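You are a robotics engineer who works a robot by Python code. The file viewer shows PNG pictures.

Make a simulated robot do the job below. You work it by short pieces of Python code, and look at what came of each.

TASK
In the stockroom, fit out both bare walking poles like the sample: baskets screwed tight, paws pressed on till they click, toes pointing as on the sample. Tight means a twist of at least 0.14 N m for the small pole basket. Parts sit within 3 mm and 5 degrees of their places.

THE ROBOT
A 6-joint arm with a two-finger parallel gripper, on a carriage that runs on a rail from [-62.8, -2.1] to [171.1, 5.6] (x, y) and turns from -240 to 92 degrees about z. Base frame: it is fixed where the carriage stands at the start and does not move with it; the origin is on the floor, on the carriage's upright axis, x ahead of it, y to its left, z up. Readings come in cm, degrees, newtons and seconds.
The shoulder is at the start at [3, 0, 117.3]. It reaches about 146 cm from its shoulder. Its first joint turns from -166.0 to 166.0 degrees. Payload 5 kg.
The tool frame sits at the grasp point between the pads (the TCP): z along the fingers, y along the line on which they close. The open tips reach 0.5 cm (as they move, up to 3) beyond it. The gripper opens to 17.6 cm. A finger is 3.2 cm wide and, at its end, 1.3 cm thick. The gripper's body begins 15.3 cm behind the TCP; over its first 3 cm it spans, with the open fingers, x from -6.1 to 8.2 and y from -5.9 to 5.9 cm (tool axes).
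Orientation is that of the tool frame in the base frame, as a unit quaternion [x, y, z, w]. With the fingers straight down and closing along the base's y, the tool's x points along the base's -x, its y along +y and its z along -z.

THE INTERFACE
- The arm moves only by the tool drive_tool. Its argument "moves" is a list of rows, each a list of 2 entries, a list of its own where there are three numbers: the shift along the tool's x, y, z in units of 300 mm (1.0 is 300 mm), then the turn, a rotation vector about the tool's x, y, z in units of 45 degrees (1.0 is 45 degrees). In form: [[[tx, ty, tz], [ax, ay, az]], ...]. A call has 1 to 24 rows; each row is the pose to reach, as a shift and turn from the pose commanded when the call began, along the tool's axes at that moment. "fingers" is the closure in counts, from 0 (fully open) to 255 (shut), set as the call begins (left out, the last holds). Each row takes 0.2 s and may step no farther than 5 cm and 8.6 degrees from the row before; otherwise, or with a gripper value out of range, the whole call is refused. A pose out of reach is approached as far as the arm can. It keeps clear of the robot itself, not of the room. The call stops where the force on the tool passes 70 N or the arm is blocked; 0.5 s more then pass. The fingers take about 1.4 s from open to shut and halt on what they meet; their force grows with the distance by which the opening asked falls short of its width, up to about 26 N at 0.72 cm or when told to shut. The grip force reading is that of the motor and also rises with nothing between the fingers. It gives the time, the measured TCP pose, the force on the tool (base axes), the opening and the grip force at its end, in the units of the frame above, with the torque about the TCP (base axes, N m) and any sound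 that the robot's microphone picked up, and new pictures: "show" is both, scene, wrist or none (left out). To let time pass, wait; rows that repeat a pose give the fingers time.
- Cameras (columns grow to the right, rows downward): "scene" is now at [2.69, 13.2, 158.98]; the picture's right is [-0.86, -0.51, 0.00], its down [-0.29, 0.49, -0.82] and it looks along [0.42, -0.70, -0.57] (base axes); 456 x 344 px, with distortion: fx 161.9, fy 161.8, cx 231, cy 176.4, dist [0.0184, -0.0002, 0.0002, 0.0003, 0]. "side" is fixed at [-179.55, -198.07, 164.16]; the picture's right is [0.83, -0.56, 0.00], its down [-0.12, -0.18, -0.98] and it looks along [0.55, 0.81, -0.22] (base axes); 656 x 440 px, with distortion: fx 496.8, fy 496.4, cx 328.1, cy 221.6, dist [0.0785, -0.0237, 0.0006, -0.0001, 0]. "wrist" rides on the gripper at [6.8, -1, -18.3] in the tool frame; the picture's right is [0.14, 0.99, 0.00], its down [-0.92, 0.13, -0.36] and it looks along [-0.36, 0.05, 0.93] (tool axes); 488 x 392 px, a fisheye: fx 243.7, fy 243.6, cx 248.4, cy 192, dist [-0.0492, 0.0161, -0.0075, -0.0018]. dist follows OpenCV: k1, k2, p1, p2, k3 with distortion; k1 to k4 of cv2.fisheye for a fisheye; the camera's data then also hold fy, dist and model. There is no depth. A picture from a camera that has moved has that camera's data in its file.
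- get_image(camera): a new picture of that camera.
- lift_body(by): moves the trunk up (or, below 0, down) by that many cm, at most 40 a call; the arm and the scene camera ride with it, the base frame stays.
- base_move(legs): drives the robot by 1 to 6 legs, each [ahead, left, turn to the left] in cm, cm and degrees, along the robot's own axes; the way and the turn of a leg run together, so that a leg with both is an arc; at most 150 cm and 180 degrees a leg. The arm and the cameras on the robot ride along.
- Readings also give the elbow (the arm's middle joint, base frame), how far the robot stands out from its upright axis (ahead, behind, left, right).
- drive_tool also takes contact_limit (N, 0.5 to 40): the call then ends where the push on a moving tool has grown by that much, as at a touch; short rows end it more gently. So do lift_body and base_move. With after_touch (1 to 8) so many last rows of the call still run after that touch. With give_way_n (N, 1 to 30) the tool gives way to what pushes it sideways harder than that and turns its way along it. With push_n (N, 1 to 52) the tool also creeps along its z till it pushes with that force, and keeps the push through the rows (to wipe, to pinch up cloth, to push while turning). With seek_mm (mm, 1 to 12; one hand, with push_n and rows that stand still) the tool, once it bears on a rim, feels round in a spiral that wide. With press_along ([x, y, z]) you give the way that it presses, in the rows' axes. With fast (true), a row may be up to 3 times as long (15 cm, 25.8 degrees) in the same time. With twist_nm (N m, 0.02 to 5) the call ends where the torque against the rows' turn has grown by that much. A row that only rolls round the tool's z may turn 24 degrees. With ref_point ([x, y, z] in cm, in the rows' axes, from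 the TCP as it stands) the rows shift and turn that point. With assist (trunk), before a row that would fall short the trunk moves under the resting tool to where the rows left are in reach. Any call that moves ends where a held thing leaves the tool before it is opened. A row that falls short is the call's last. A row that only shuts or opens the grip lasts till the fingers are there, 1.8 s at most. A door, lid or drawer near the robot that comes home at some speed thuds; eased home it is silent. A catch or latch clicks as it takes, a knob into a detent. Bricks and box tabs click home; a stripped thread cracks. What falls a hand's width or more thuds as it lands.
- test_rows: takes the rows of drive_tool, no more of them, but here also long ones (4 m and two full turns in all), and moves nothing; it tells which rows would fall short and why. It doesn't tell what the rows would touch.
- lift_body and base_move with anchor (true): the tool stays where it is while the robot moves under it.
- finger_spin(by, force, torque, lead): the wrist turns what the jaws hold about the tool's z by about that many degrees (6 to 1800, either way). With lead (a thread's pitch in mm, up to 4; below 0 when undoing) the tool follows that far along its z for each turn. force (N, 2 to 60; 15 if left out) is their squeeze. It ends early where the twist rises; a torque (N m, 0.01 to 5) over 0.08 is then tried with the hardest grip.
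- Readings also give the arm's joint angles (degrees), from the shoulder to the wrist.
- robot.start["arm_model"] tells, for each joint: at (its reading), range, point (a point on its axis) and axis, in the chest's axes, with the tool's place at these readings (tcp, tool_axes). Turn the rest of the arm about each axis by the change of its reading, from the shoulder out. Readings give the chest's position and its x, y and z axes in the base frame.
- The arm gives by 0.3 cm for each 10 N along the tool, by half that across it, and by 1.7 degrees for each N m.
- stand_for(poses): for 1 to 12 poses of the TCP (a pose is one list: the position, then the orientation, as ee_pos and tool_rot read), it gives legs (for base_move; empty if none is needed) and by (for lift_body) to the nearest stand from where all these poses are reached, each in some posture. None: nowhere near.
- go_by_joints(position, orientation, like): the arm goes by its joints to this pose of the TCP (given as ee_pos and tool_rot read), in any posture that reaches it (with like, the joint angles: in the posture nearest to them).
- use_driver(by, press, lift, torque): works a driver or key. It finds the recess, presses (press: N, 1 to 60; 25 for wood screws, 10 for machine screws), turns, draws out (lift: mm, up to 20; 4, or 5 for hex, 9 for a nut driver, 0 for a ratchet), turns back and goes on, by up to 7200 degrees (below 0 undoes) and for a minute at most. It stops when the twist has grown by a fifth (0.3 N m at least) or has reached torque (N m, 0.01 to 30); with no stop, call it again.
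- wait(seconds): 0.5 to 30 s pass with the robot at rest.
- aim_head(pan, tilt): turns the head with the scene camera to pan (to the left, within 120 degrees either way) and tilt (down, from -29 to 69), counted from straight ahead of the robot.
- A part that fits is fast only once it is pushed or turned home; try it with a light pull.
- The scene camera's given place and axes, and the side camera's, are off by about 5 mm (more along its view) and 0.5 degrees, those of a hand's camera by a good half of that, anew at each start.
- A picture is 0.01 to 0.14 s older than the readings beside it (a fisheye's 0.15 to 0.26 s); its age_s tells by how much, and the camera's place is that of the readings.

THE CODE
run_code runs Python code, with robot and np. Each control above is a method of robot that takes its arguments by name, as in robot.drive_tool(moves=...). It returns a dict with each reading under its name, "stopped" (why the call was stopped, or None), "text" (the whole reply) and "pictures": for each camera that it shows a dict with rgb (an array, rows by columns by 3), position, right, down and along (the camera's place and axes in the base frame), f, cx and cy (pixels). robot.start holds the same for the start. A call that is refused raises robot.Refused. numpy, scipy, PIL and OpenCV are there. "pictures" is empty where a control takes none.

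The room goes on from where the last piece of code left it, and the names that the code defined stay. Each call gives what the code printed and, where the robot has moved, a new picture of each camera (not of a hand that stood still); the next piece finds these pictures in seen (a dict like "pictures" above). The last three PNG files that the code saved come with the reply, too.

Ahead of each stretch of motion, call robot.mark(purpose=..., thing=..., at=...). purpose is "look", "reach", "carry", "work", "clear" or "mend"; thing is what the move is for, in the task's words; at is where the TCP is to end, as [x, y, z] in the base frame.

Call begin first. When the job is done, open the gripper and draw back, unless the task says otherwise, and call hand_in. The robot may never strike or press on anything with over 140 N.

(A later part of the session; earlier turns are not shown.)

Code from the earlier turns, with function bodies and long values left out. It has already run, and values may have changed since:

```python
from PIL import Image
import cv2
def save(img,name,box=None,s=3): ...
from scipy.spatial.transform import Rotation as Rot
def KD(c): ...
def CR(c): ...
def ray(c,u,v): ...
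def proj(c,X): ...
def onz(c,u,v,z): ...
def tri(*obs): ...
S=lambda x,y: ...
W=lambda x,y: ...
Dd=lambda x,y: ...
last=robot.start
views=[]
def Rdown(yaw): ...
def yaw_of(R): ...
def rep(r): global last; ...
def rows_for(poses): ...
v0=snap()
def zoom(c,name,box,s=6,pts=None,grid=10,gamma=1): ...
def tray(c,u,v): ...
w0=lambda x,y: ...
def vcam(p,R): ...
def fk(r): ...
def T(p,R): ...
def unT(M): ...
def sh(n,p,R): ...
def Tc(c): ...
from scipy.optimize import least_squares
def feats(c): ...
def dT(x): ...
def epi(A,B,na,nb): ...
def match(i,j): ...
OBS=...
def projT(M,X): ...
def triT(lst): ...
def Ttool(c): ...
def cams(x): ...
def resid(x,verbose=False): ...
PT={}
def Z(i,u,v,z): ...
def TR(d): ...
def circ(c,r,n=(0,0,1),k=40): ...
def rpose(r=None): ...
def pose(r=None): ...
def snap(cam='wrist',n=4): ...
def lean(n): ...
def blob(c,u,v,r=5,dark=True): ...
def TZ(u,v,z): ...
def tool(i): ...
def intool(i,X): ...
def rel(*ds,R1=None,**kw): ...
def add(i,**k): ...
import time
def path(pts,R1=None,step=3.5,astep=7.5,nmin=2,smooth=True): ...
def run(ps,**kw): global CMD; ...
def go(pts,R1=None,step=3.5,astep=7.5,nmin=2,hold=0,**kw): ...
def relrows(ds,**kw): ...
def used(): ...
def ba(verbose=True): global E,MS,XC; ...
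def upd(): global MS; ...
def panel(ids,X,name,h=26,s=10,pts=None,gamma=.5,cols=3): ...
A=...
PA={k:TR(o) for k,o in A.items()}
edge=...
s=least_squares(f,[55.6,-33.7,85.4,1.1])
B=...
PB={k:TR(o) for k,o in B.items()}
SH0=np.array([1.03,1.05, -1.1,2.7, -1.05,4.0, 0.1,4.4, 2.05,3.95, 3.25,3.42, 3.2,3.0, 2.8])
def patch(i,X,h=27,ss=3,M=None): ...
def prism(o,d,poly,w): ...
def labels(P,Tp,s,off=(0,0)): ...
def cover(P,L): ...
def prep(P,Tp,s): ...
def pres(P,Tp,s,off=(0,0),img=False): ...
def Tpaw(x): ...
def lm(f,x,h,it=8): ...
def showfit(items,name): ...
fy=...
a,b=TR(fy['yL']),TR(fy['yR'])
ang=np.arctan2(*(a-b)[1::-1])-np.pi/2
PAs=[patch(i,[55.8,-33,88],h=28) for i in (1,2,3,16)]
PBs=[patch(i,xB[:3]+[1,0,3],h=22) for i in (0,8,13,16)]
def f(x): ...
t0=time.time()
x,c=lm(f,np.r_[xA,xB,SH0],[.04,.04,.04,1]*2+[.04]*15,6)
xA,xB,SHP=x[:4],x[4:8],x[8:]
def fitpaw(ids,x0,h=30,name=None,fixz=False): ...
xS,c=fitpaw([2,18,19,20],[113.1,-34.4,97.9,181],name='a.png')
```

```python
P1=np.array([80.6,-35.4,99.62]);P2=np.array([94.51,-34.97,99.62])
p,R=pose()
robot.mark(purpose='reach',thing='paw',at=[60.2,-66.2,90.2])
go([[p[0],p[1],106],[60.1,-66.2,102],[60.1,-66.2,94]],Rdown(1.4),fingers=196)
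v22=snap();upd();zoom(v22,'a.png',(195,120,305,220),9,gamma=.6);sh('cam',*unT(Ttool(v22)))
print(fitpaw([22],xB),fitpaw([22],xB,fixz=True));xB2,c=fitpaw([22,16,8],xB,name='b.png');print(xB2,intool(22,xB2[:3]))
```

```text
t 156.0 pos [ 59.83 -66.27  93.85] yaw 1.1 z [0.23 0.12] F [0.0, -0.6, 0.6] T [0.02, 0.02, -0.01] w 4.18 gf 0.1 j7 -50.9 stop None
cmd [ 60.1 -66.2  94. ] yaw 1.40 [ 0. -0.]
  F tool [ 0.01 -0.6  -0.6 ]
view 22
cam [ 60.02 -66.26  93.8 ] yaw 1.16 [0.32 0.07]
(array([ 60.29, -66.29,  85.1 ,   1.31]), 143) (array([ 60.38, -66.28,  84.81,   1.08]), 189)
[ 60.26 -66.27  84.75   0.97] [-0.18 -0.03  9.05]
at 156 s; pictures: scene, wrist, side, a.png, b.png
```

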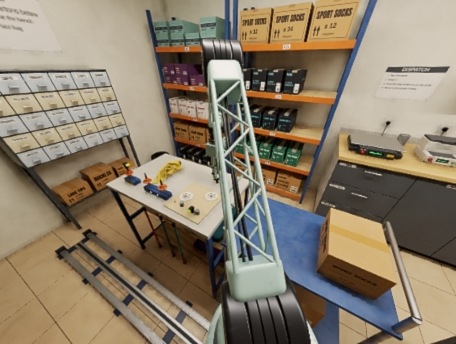

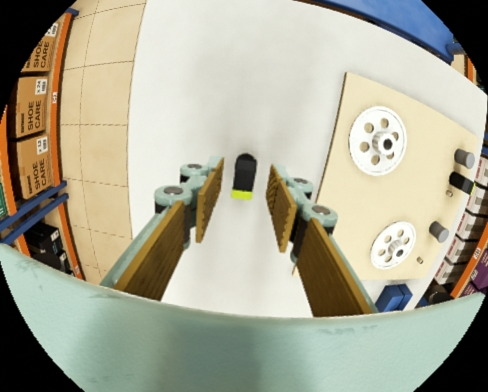

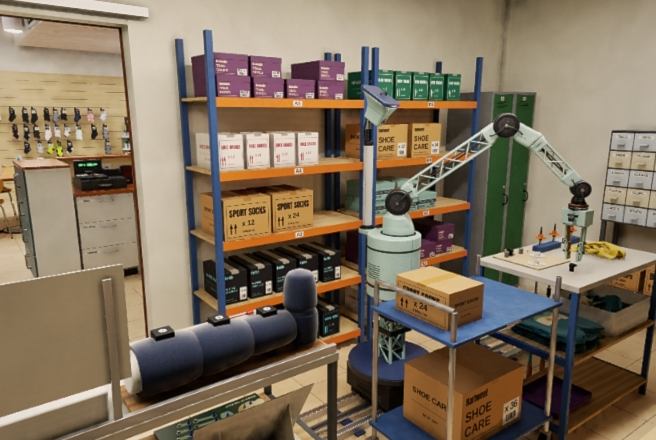

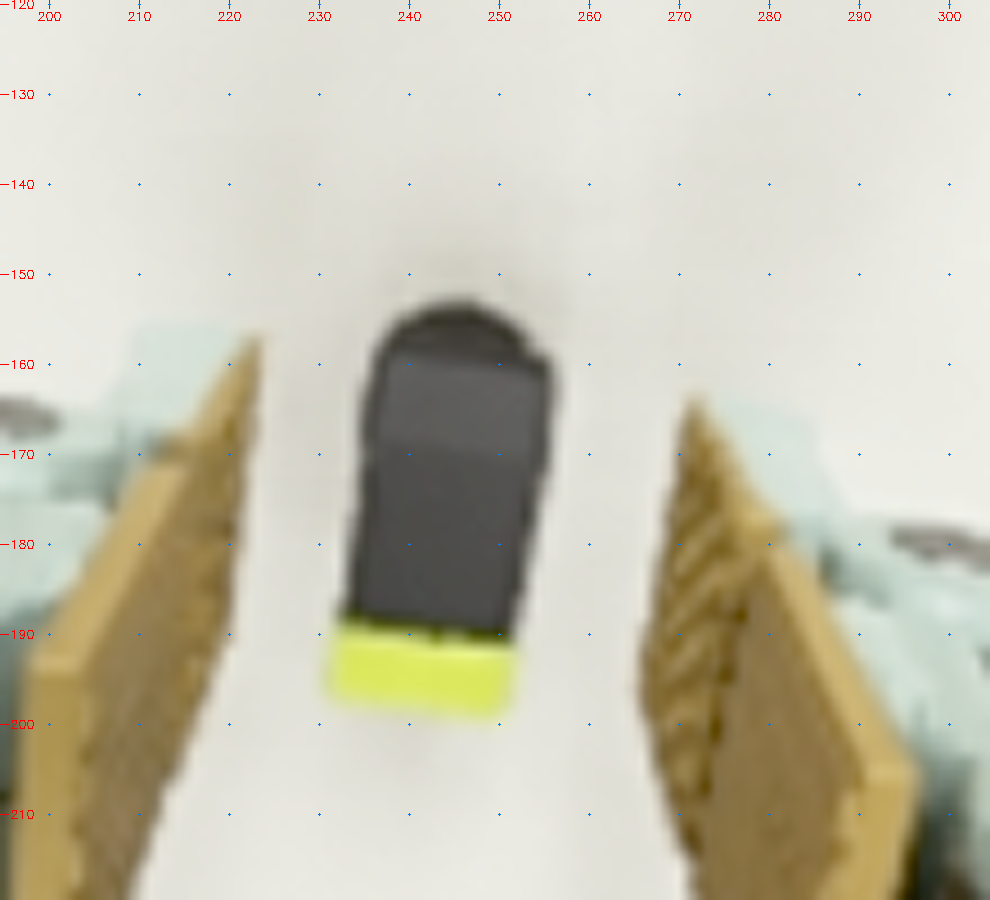

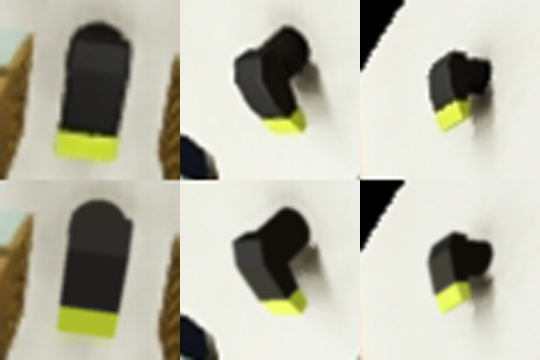

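```python
r=rel([-0.22,-0.03,3.8],step=1.5)
v23=snap()
if abs(r['force'][2])<2:
    rel([0,0,0],nmin=1,fingers=255)
v24=snap();upd();zoom(v24,'a.png',(195,130,305,230),9,gamma=.6);sh('cam',*unT(Ttool(v24)))
x,c=fitpaw([22,23],xB2);print(x,intool(23,x[:3]))
x2,c=fitpaw([24],x,fixz=True,name='b.png');print(x2,intool(24,x2[:3]))
```

```text
t 157.4 pos [ 60.07 -66.19  90.01] yaw 1.0 z [0.23 0.  ] F [-0.5, -0.7, -0.2] T [-0.05, 0.0, 0.0] w 4.18 gf 0.1 j7 -50.7 stop None
cmd [ 60.32 -66.22  90.2 ] yaw 1.40 [ 0. -0.]
  F tool [ 0.51 -0.69  0.2 ]
view 23
t 158.1 pos [ 60.06 -66.19  90.03] yaw 1.0 z [0.23 0.  ] F [0.2, 0.9, 0.2] T [0.01, 0.02, 0.0] w 2.1 gf 25.6 j7 -50.7 stop None
cmd [ 60.32 -66.22  90.2 ] yaw 1.40 [ 0. -0.]
  F tool [-0.22  0.9  -0.2 ]
view 24
cam [ 60.2  -66.28  89.94] yaw 1.16 [0.31 0.11]
[ 60.25 -66.24  85.04   1.05] [-0.02  0.03  4.88]
[ 60.14 -66.3   85.05  -0.31] [ 0.08 -0.03  4.89]
at 158 s; pictures: scene, wrist, side, a.png, b.png
```

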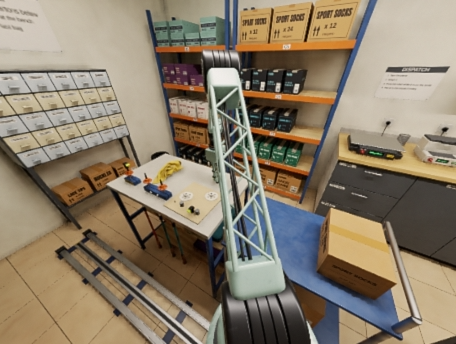

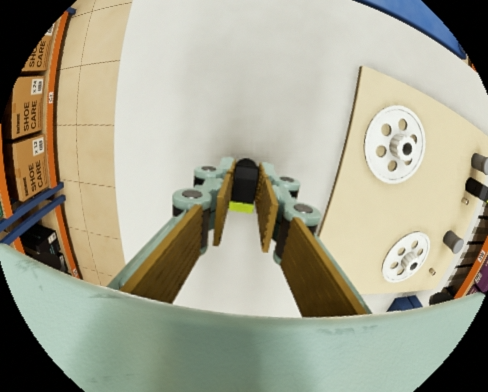

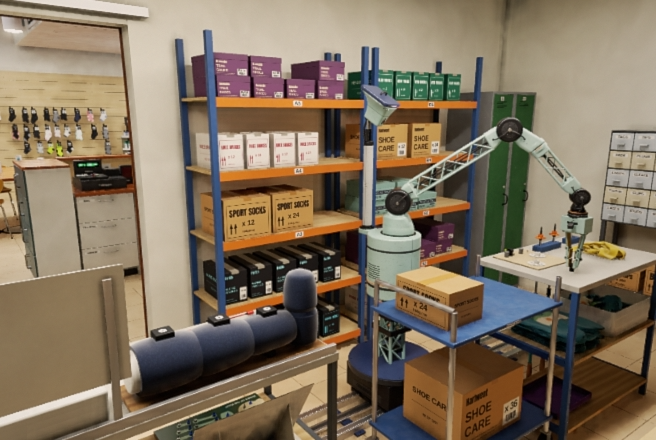

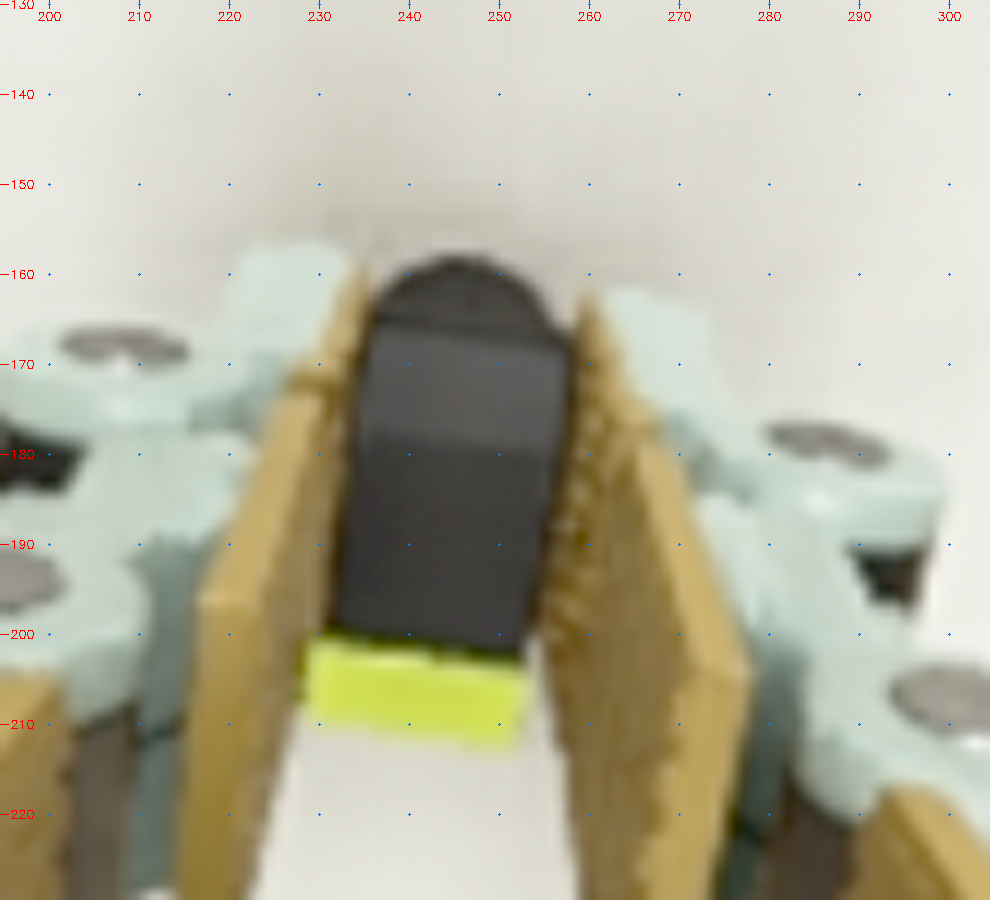

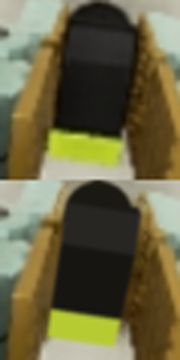

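```python
robot.mark(purpose='carry',thing='paw',at=[94.5,-35,104])
p,R=pose()
from scipy.interpolate import BPoly
cp=np.array([p,p+[0,0,16],[80,-48,112],[94.37,-34.88,112],[94.37,-34.88,106.2]])
w=np.r_[.5,np.ones(21),.55,.03];s=np.cumsum(w)/w.sum()
bz=BPoly(cp[:,None,:],[0,1]);se=.5*s+.5*(3*s*s-2*s**3)
ps=[(bz(a),Rdown(1.4-179.6*b)) for a,b in zip(se,s)]
t=robot.test_rows(moves=rows_for(ps));print(t['text'])
```

```text
every row is in reach
at 158 s; pictures: scene, wrist, side
```

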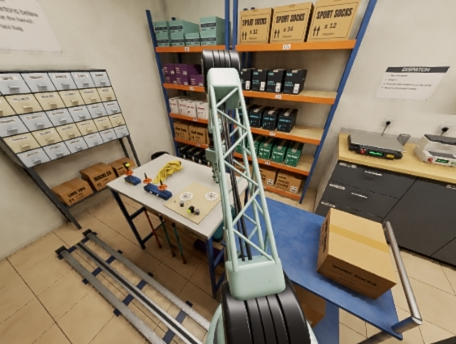

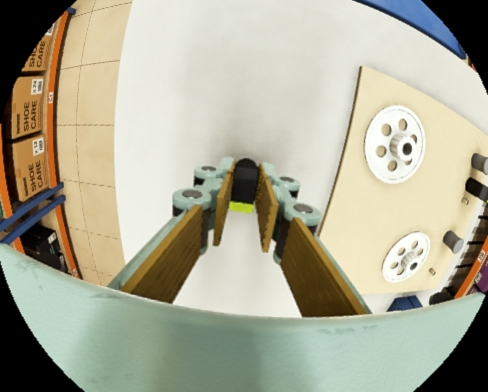

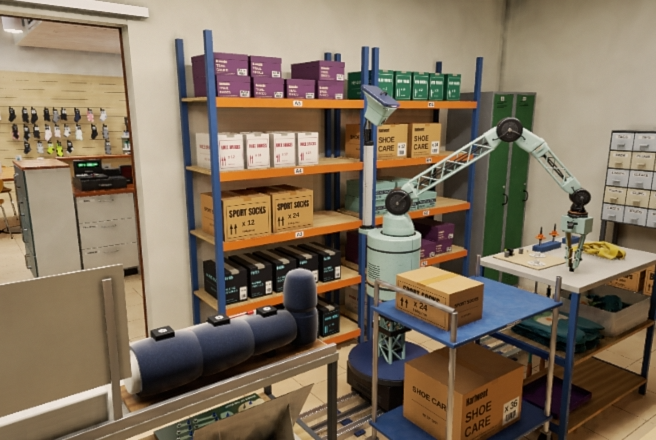

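```python
run(ps)
v25=snap();upd();zoom(v25,'a.png',(195,120,305,230),9,gamma=.6,pts=projT(MS[25],circ([P2[0],P2[1],93.15],2.78)));sh('cam',*unT(Ttool(v25)))
zoom(v25,'b.png',(195,210,295,300),9,gamma=.6,pts=projT(MS[25],np.vstack([circ([P1[0],P1[1],93.15],2.78),P1])))
print(intool(25,P2))
Image.fromarray(np.hstack([zoom(views[i],None,(222,150,268,220),10,gamma=.5,grid=5) for i in (23,24,25)])).save('c.png')
```

```text
t 163.2 pos [ 94.48 -35.06 106.12] yaw -178.4 z [0.46 0.24] F [0.4, -0.5, 0.3] T [0.01, 0.02, 0.0] w 2.1 gf 25.2 j7 157.1 stop None
cmd [ 94.37 -34.88 106.2 ] yaw -178.20 [0. 0.]
  F tool [ 0.39  0.51 -0.3 ]
view 25
cam [ 94.49 -35.22 105.98] yaw -178.52 [0.31 0.08]
[-0.01 -0.24  6.36]
at 163 s; pictures: scene, wrist, side, a.png, b.png, c.png
```

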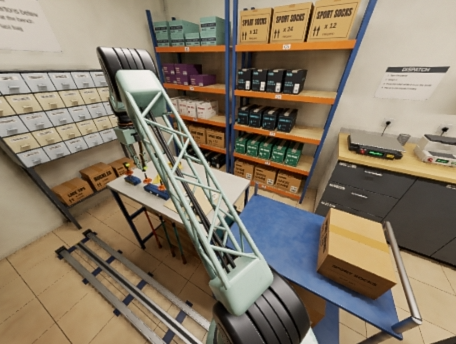

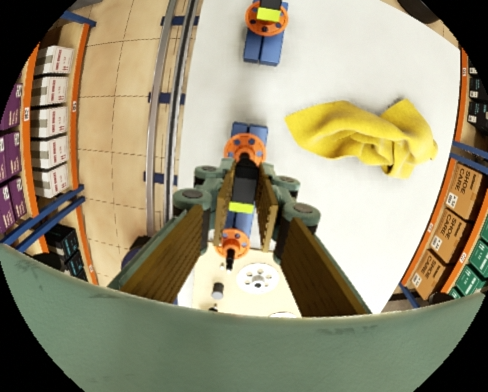

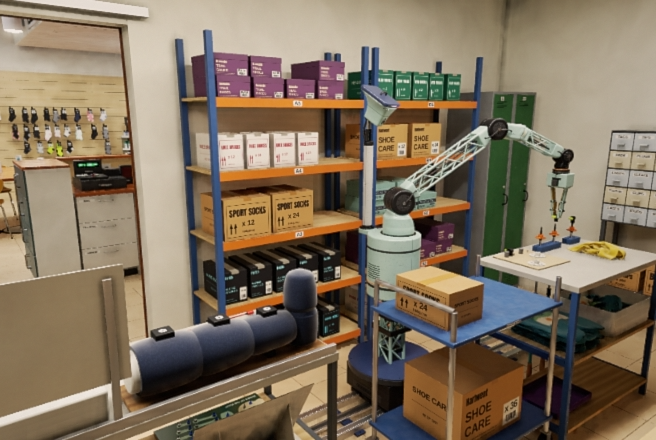

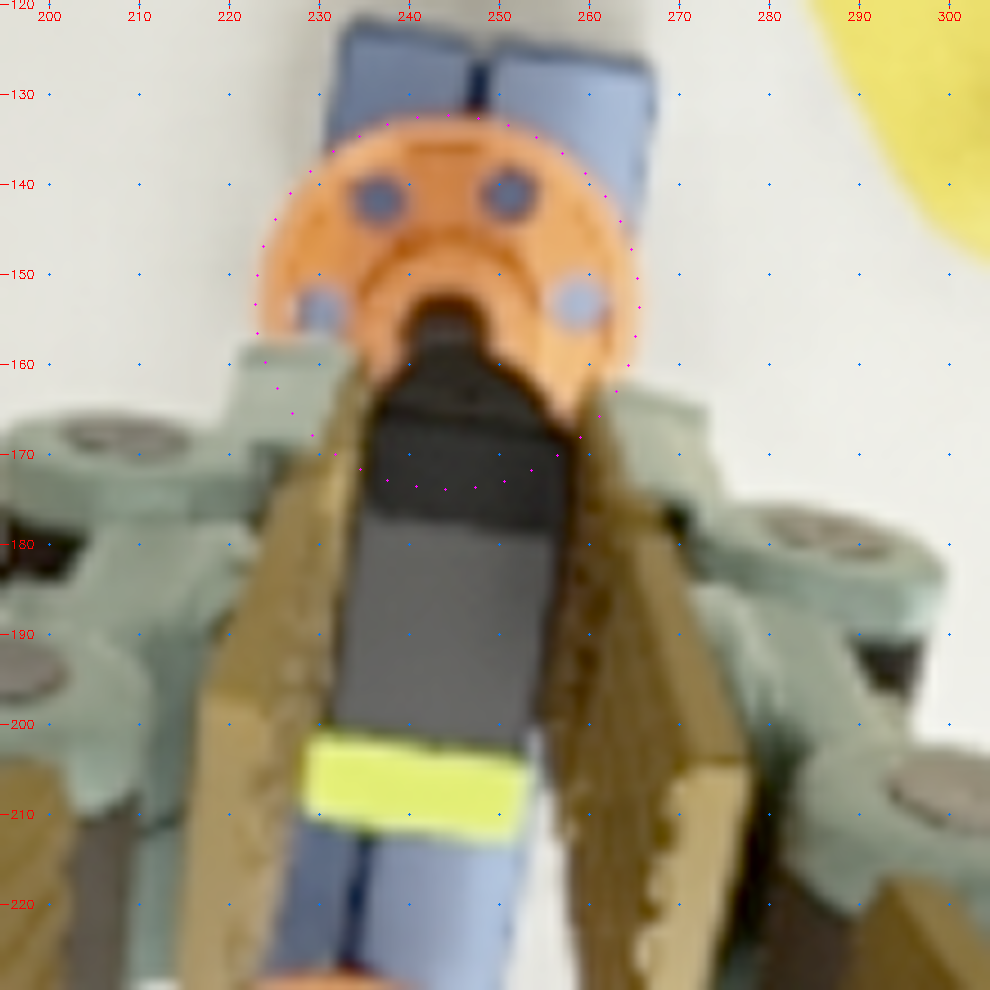

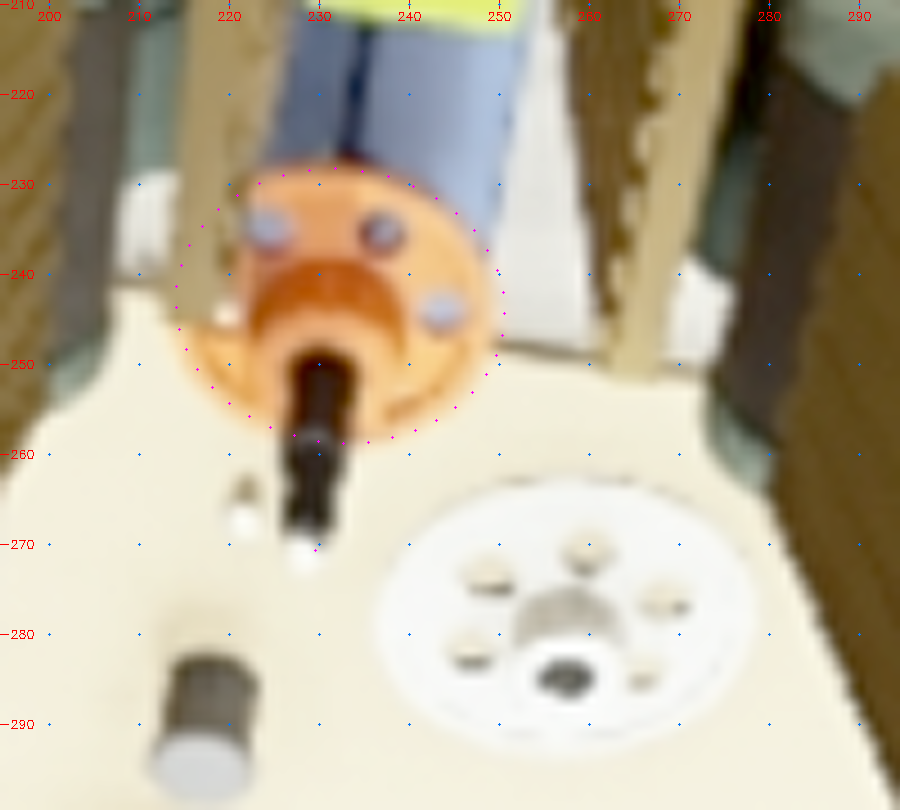

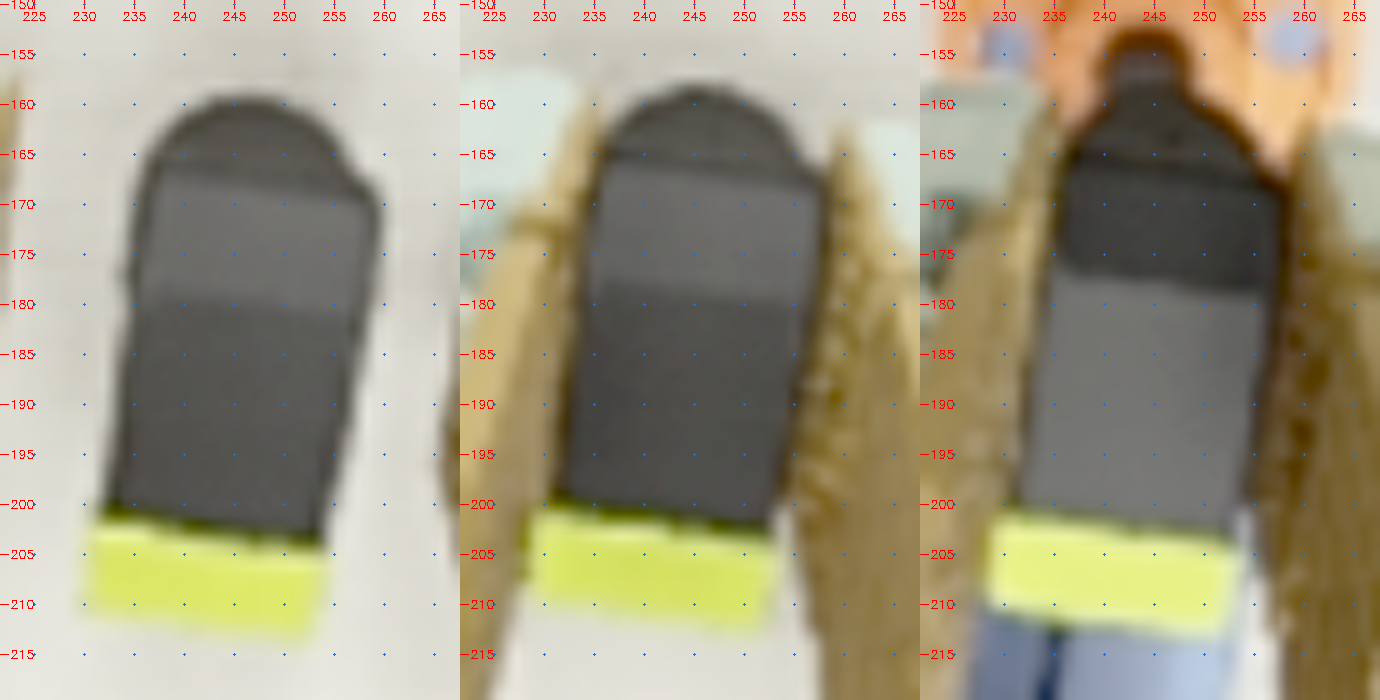

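```python
r=relrows([[-0.05,-0.14,0.2]]+[[-0.08,-0.21,z] for z in (0.6,1.1,1.5,1.9,2.3,2.6,2.9,3.2,3.5,3.8)],contact_limit=5)
v26=snap();upd();zoom(v26,'a.png',(195,120,305,230),9,gamma=.6,pts=projT(MS[26],circ([P2[0],P2[1],93.15],2.78)));sh('cam',*unT(Ttool(v26)))
print(intool(26,P2))
```

```text
t 166.1 pos [ 94.2  -35.02 102.67] yaw -178.4 z [0.11 0.12] F [0.4, -2.5, -0.9] T [0.03, 0.21, -0.04] w 2.06 gf 25.7 j7 157.3 stop stopped in row 11: the force on the tool changed by as much as was asked; the commanded pose now lies on the row's line, as far along as the tool got
  >> heard: snap
cmd [ 94.28 -34.67 102.67] yaw -178.20 [0. 0.]
  F tool [0.33 2.51 0.9 ]
view 26
cam [ 94.34 -34.97 102.47] yaw -178.38 [0.01 0.11]
[0.17 0.01 2.85]
at 166 s; pictures: scene, wrist, side, a.png
```

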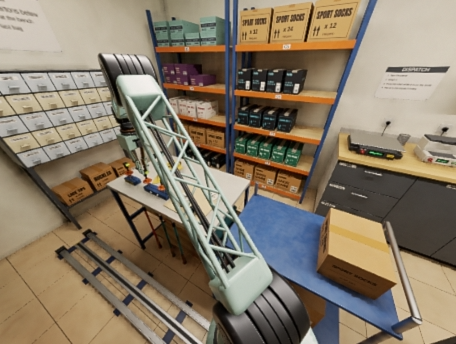

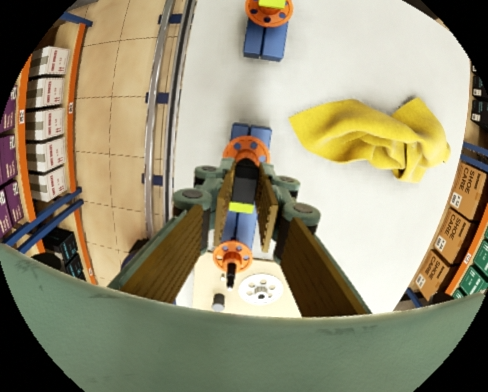

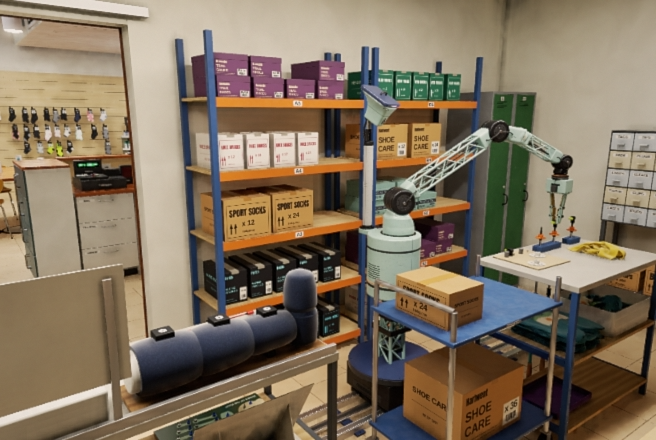

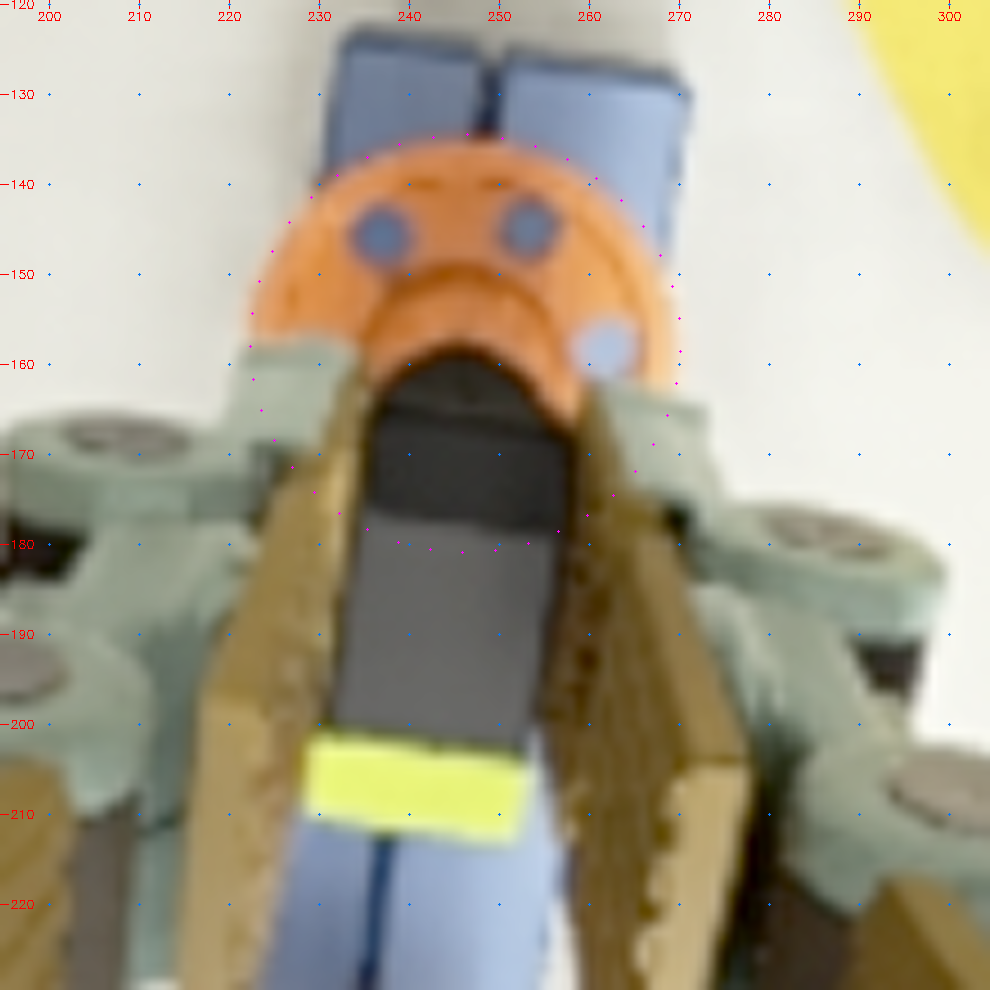

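```python
print([l for l in last['text'].split('\n') if 'heard' in l])
robot.mark(purpose='work',thing='paw',at=[94.3,-35,102.6])
r=relrows([[0.02,0.03,0.2],[0.02,0.03,0.38],[0.02,0.03,0.4]])
c=snap();sh('cam',*unT(Ttool(c)))
r=relrows([[0,0,-0.3],[0,0,-0.52],[0,0,-0.54]])
v28=snap();upd();sh('cam',*unT(Ttool(v28)))
zoom(v28,'a.png',(195,120,305,230),9,gamma=.6)
```

```text
['heard: snap']
t 166.8 pos [ 94.21 -35.02 102.67] yaw -178.4 z [-0.    0.11] F [-2.4, 0.1, 7.6] T [-0.02, 0.05, -0.01] w 2.06 gf 25.7 j7 157.3 stop None
cmd [ 94.3  -34.7  102.27] yaw -178.20 [0. 0.]
  F tool [-2.4  -0.18 -7.6 ]
view 27
cam [ 94.35 -34.97 102.48] yaw -178.38 [-0.07  0.11]
t 167.7 pos [ 94.22 -35.02 102.67] yaw -178.2 z [-0.12  0.11] F [-5.5, -0.7, 0.1] T [-0.02, 0.03, -0.04] w 2.06 gf 25.5 j7 157.3 stop None
cmd [ 94.3  -34.7  102.81] yaw -178.20 [0. 0.]
  F tool [-5.52  0.52 -0.09]
view 28
cam [ 94.34 -35.07 102.53] yaw -178.40 [-0.23 -0.01]
at 168 s; pictures: scene, wrist, side, a.png
```

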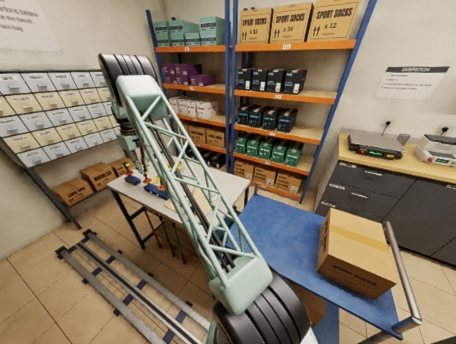

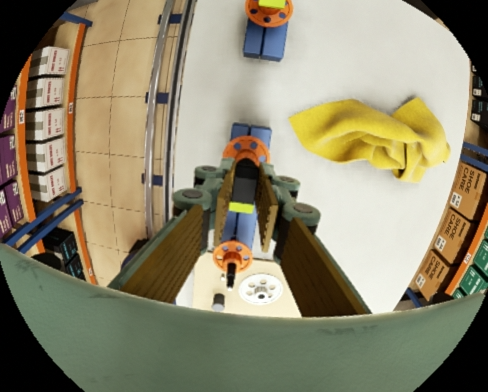

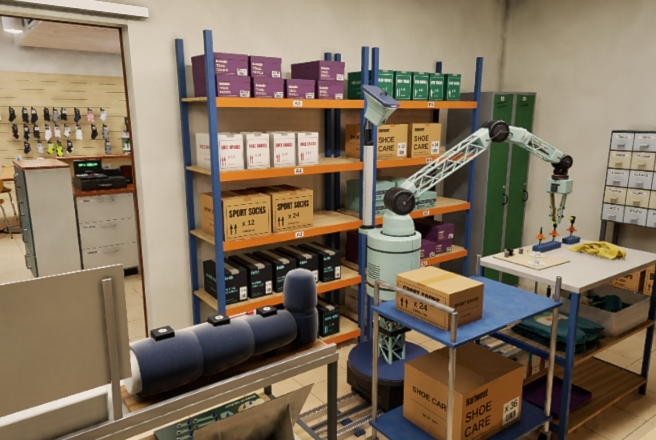

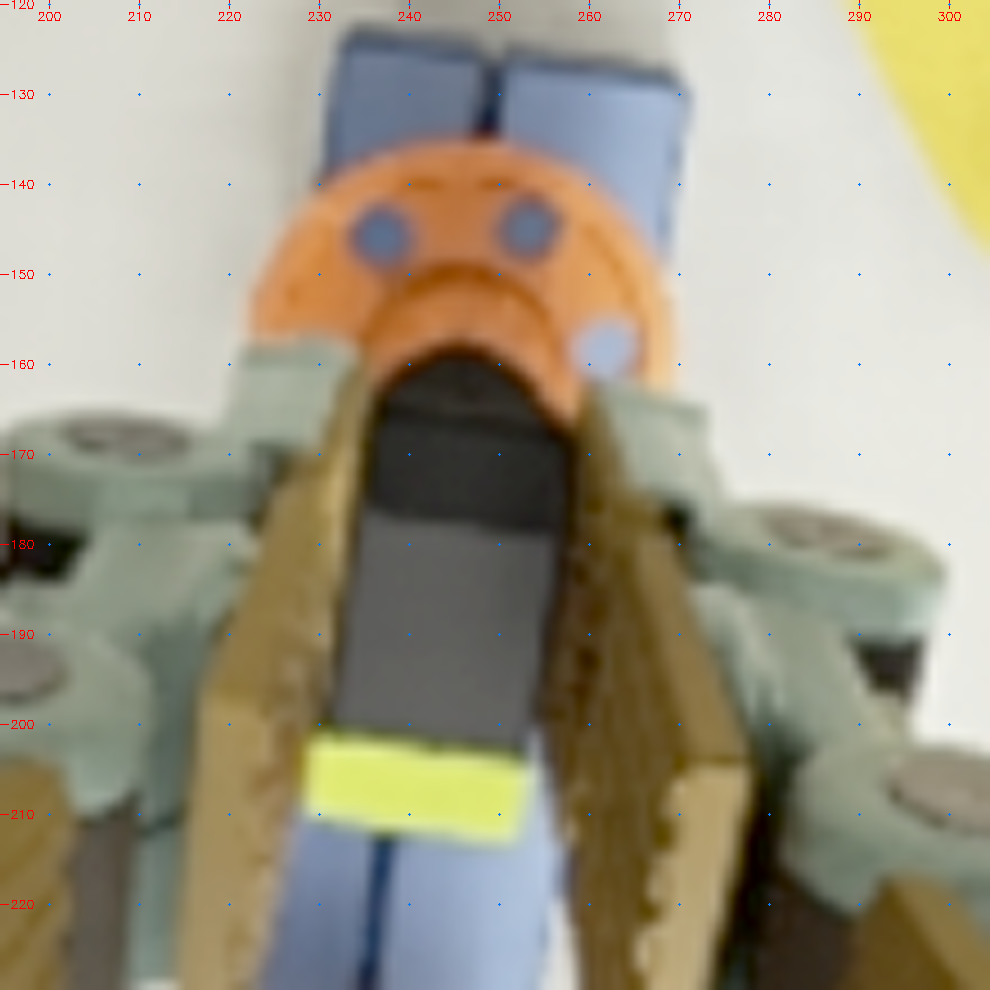

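```python
r=relrows([[-0.06,0,-0.25],[-0.07,0,-0.28]])
v29=snap();upd();sh('cam',*unT(Ttool(v29)))
```

```text
t 168.2 pos [ 94.2  -35.02 102.67] yaw -178.2 z [-0.    0.11] F [2.1, -2.6, -7.5] T [-0.07, -0.05, 0.0] w 2.06 gf 25.8 j7 157.3 stop None
cmd [ 94.23 -34.7  103.09] yaw -178.20 [0. 0.]
  F tool [2.02 2.68 7.49]
view 29
cam [ 94.34 -35.08 102.53] yaw -178.42 [0.04 0.06]
at 168 s; pictures: scene, wrist, side
```

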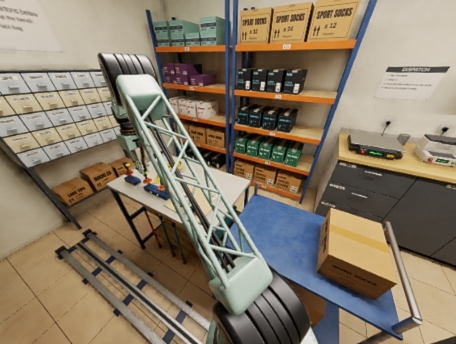

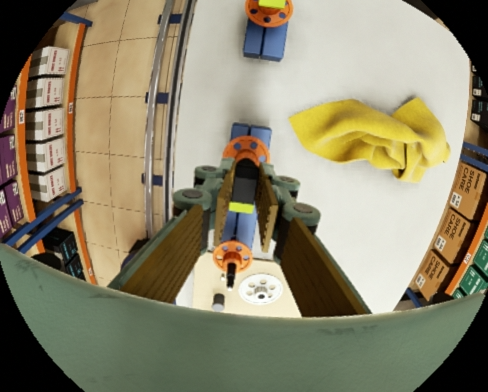

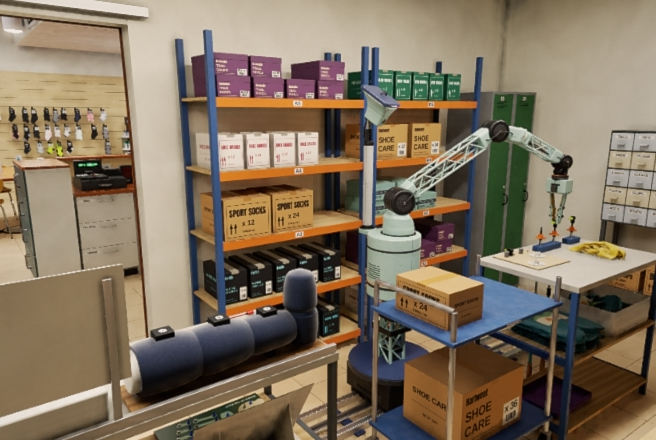

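```python
robot.mark(purpose='clear',thing='paw',at=[94.3,-34.9,107])
r=relrows([[0.02,0.05,0.25],[0.02,0.1,0.25],[0.02,0.12,0.2]],fingers=203)
v30=snap()
p,R=pose()
robot.mark(purpose='reach',thing='second paw',at=[55.8,-34.05,91.6])
ps=path([[p[0],p[1],108],[76,-34.5,107],[55.7,-34.1,101],[55.7,-34.1,94.5]],None,step=3.5)
n=len(ps);u=np.clip((np.arange(1,n+1)-2)/(n-4),0,1);u=.5*u+.5*(3*u*u-2*u**3)
run([(q,Rdown(-178.2+83*a)) for (q,_),a in zip(ps,u)])
v31=snap();upd();sh('cam',*unT(Ttool(v31)))
zoom(v31,'a.png',(180,115,305,220),9,gamma=.6)
print('fitted',fitpaw([30],[94.5,-34.97,97.6,181.5],fixz=True,name='c.png'))
x,c=fitpaw([31,16,3],xA,name='b.png');print(x,intool(31,x[:3]),fitpaw([31],x,fixz=True))
print(intool(31,PT['cap1']),projT(MS[31],PT['cap1']))
```

```text
t 169.2 pos [ 94.45 -34.83 102.78] yaw -178.2 z [-0.    0.11] F [-0.1, 0.2, 0.4] T [0.0, 0.02, 0.03] w 3.62 gf 0.1 j7 157.3 stop None
cmd [ 94.26 -34.82 102.89] yaw -178.20 [0. 0.]
  F tool [-0.09 -0.2  -0.4 ]
view 30
t 173.1 pos [ 55.57 -34.05  94.21] yaw -95.6 z [0.17 0.15] F [-0.2, -0.5, -0.1] T [0.04, 0.01, -0.01] w 3.62 gf 0.0 j7 61.8 stop None
cmd [ 55.7 -34.1  94.5] yaw -95.20 [0. 0.]
  F tool [-0.52 -0.15  0.1 ]
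view 31
cam [ 55.78 -34.19  94.12] yaw -95.62 [0.36 0.14]
fitted (array([ 94.63, -35.04,  97.61, 181.85]), 281)
[ 55.79 -34.08  85.8   85.14] [ 0.08 -0.06  8.32] (array([ 55.78, -34.24,  85.8 ,  85.21]), 204)
[-0.51 -3.69  5.31] [[208.66 168.7 ]]
at 173 s; pictures: scene, wrist, side, a.png, c.png, b.png
```

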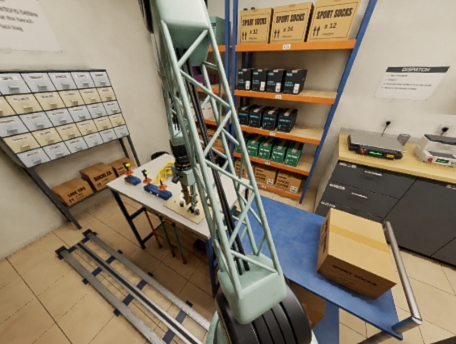

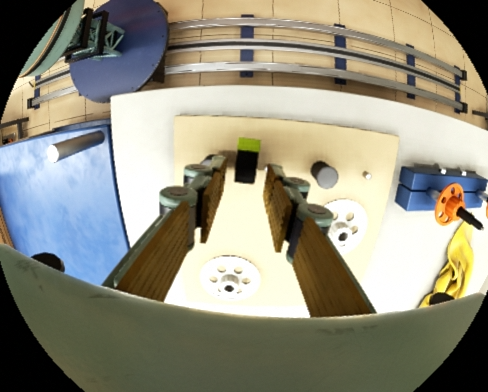

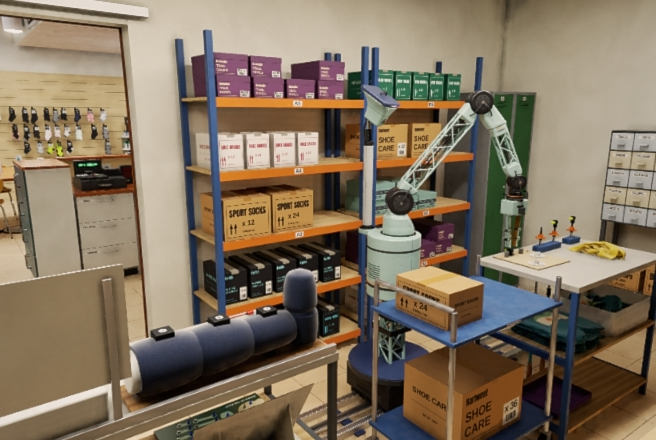

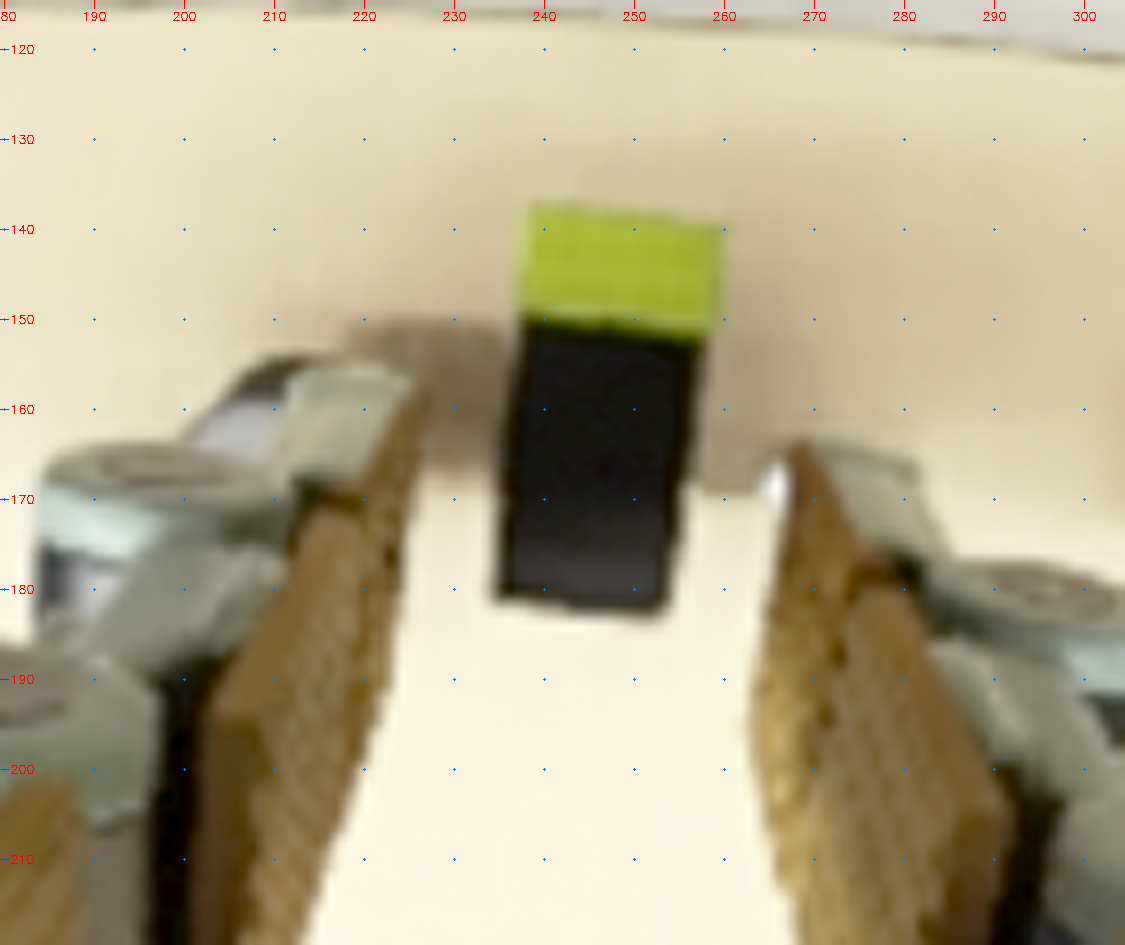

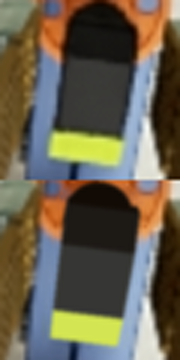

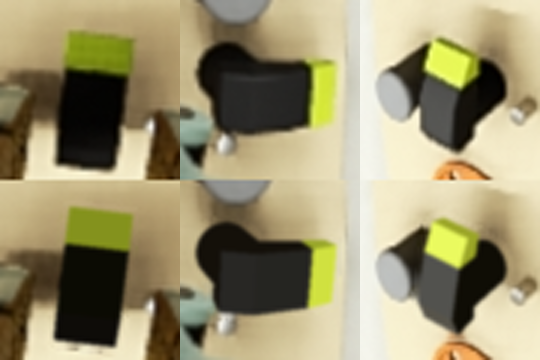

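```python
p,R=pose();R1=Rdown(-94.6)
r=run([(p+R.apply([-0.03,-0.06,z]),R1) for z in (0.4,0.9,1.4,1.8,2.1,2.3,2.46,2.48)],contact_limit=2.5,fingers=212)
v32=snap();upd();sh('cam',*unT(Ttool(v32)))
zoom(v32,'a.png',(180,115,305,220),9,gamma=.6)
x,c=fitpaw([31,32],x,h=32,name='b.png');print(x,intool(32,x[:3]))
x3,c=fitpaw([31,32,16,17,22],x,h=32);print(x3,intool(32,x3[:3]))
print(intool(32,PT['cap1']))
```

```text
t 174.8 pos [ 55.76 -34.07  92.1 ] yaw -95.1 z [0.17 0.15] F [-0.2, 1.3, 0.2] T [0.0, 0.06, -0.03] w 3.02 gf 0.1 j7 61.4 stop None
cmd [ 55.64 -34.12  92.02] yaw -94.60 [0. 0.]
  F tool [ 1.28 -0.31 -0.2 ]
view 32
cam [ 55.74 -34.06  92.08] yaw -95.20 [0.26 0.16]
[ 55.73 -34.18  86.02  84.82] [-0.14 -0.03  6.07]
[ 55.72 -34.16  85.99  85.59] [-0.12 -0.04  6.09]
[-0.6  -3.62  3.28]
at 175 s; pictures: scene, wrist, side, a.png, b.png
```

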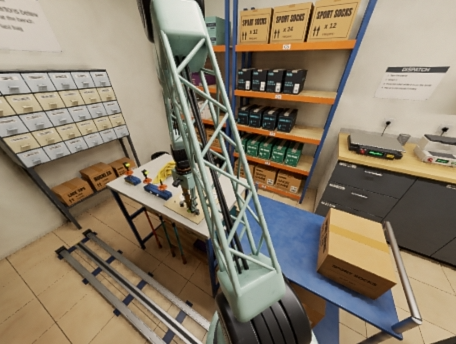

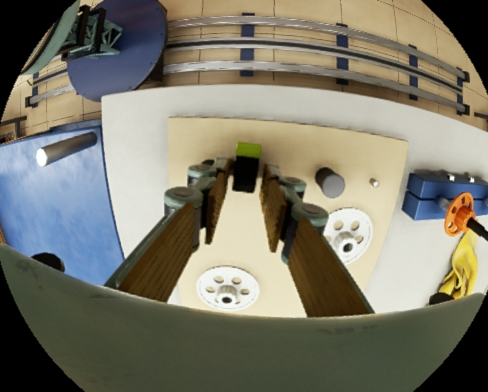

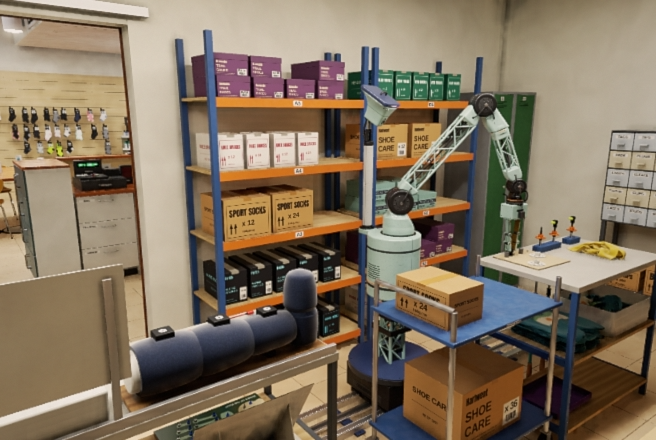

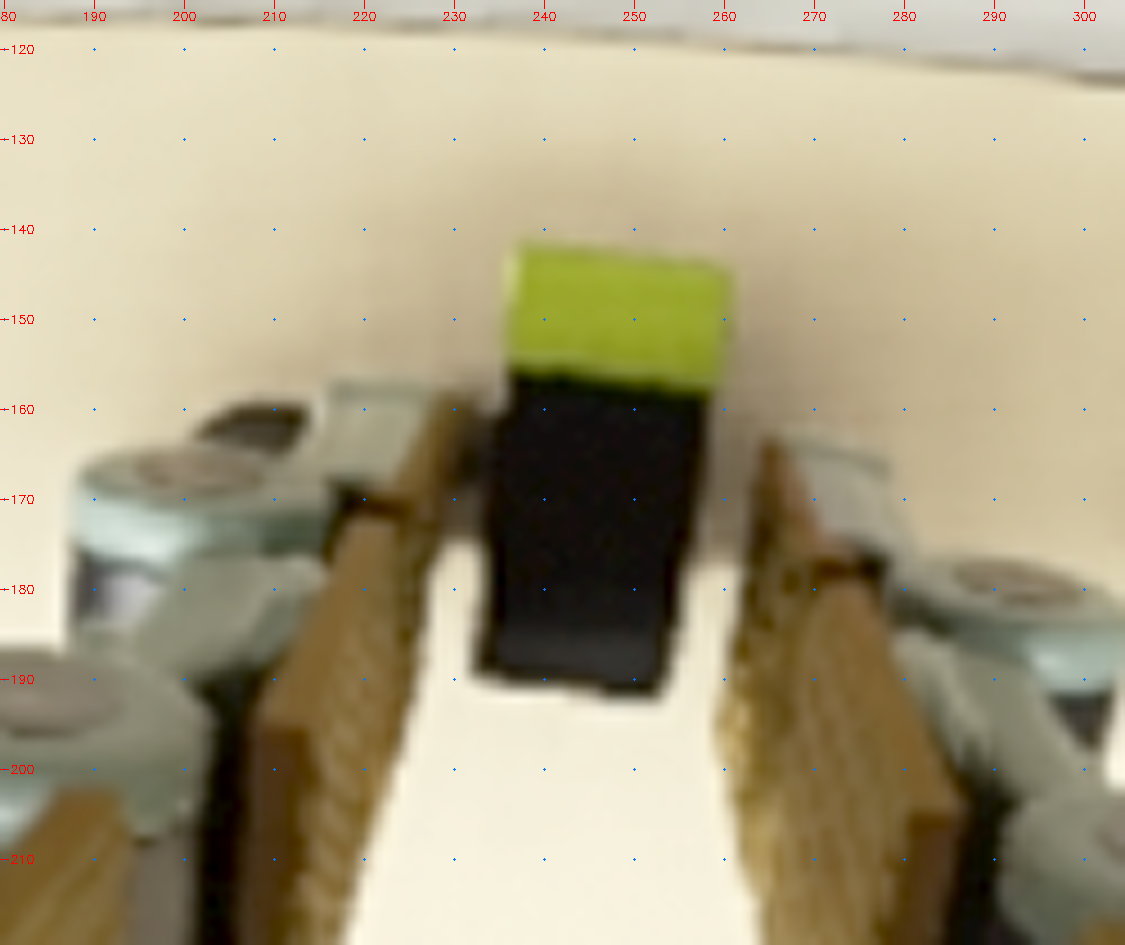

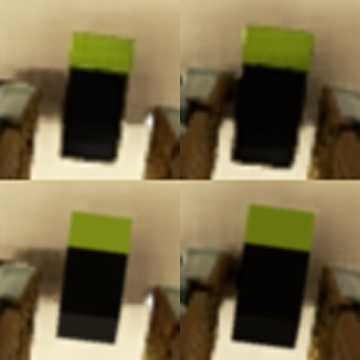

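```python
r=relrows([[-0.08,-0.02,0.25],[-0.1,-0.03,0.41],[-0.1,-0.03,0.42]],contact_limit=2.5)
v33=snap();upd();sh('cam',*unT(Ttool(v33)))
if abs(r['force'][2])<1.5 and not r['stopped']:
    rel([0,0,0],nmin=1,fingers=255)
v34=snap();upd()
Image.fromarray(np.hstack([zoom(views[i],None,(215,132,280,205),9,gamma=.5,grid=5) for i in (33,34)])).save('a.png')
x3,c=fitpaw([32,33,16,17,22],x,h=32);print(x3,intool(33,x3[:3]));x4,c=fitpaw([33],x3,h=32,fixz=True);print(x4,intool(33,x4[:3]))
```

```text
t 175.8 pos [ 55.55 -34.07  91.88] yaw -95.1 z [0.17 0.15] F [0.6, -0.3, -0.2] T [-0.05, 0.01, 0.0] w 3.02 gf 0.1 j7 61.3 stop stopped in row 2: the force on the tool changed by as much as was asked; the commanded pose now lies on the row's line, as far along as the tool got
cmd [ 55.63 -34.16  91.9 ] yaw -94.60 [0. 0.]
  F tool [-0.25  0.62  0.2 ]
view 33
cam [ 55.81 -34.14  91.73] yaw -95.04 [0.44 0.25]
view 34
[ 55.74 -34.13  85.94  85.79] [-0.03 -0.11  5.8 ]
[ 55.81 -34.13  85.93  85.69] [-0.01 -0.04  5.8 ]
at 176 s; pictures: scene, wrist, side, a.png
```

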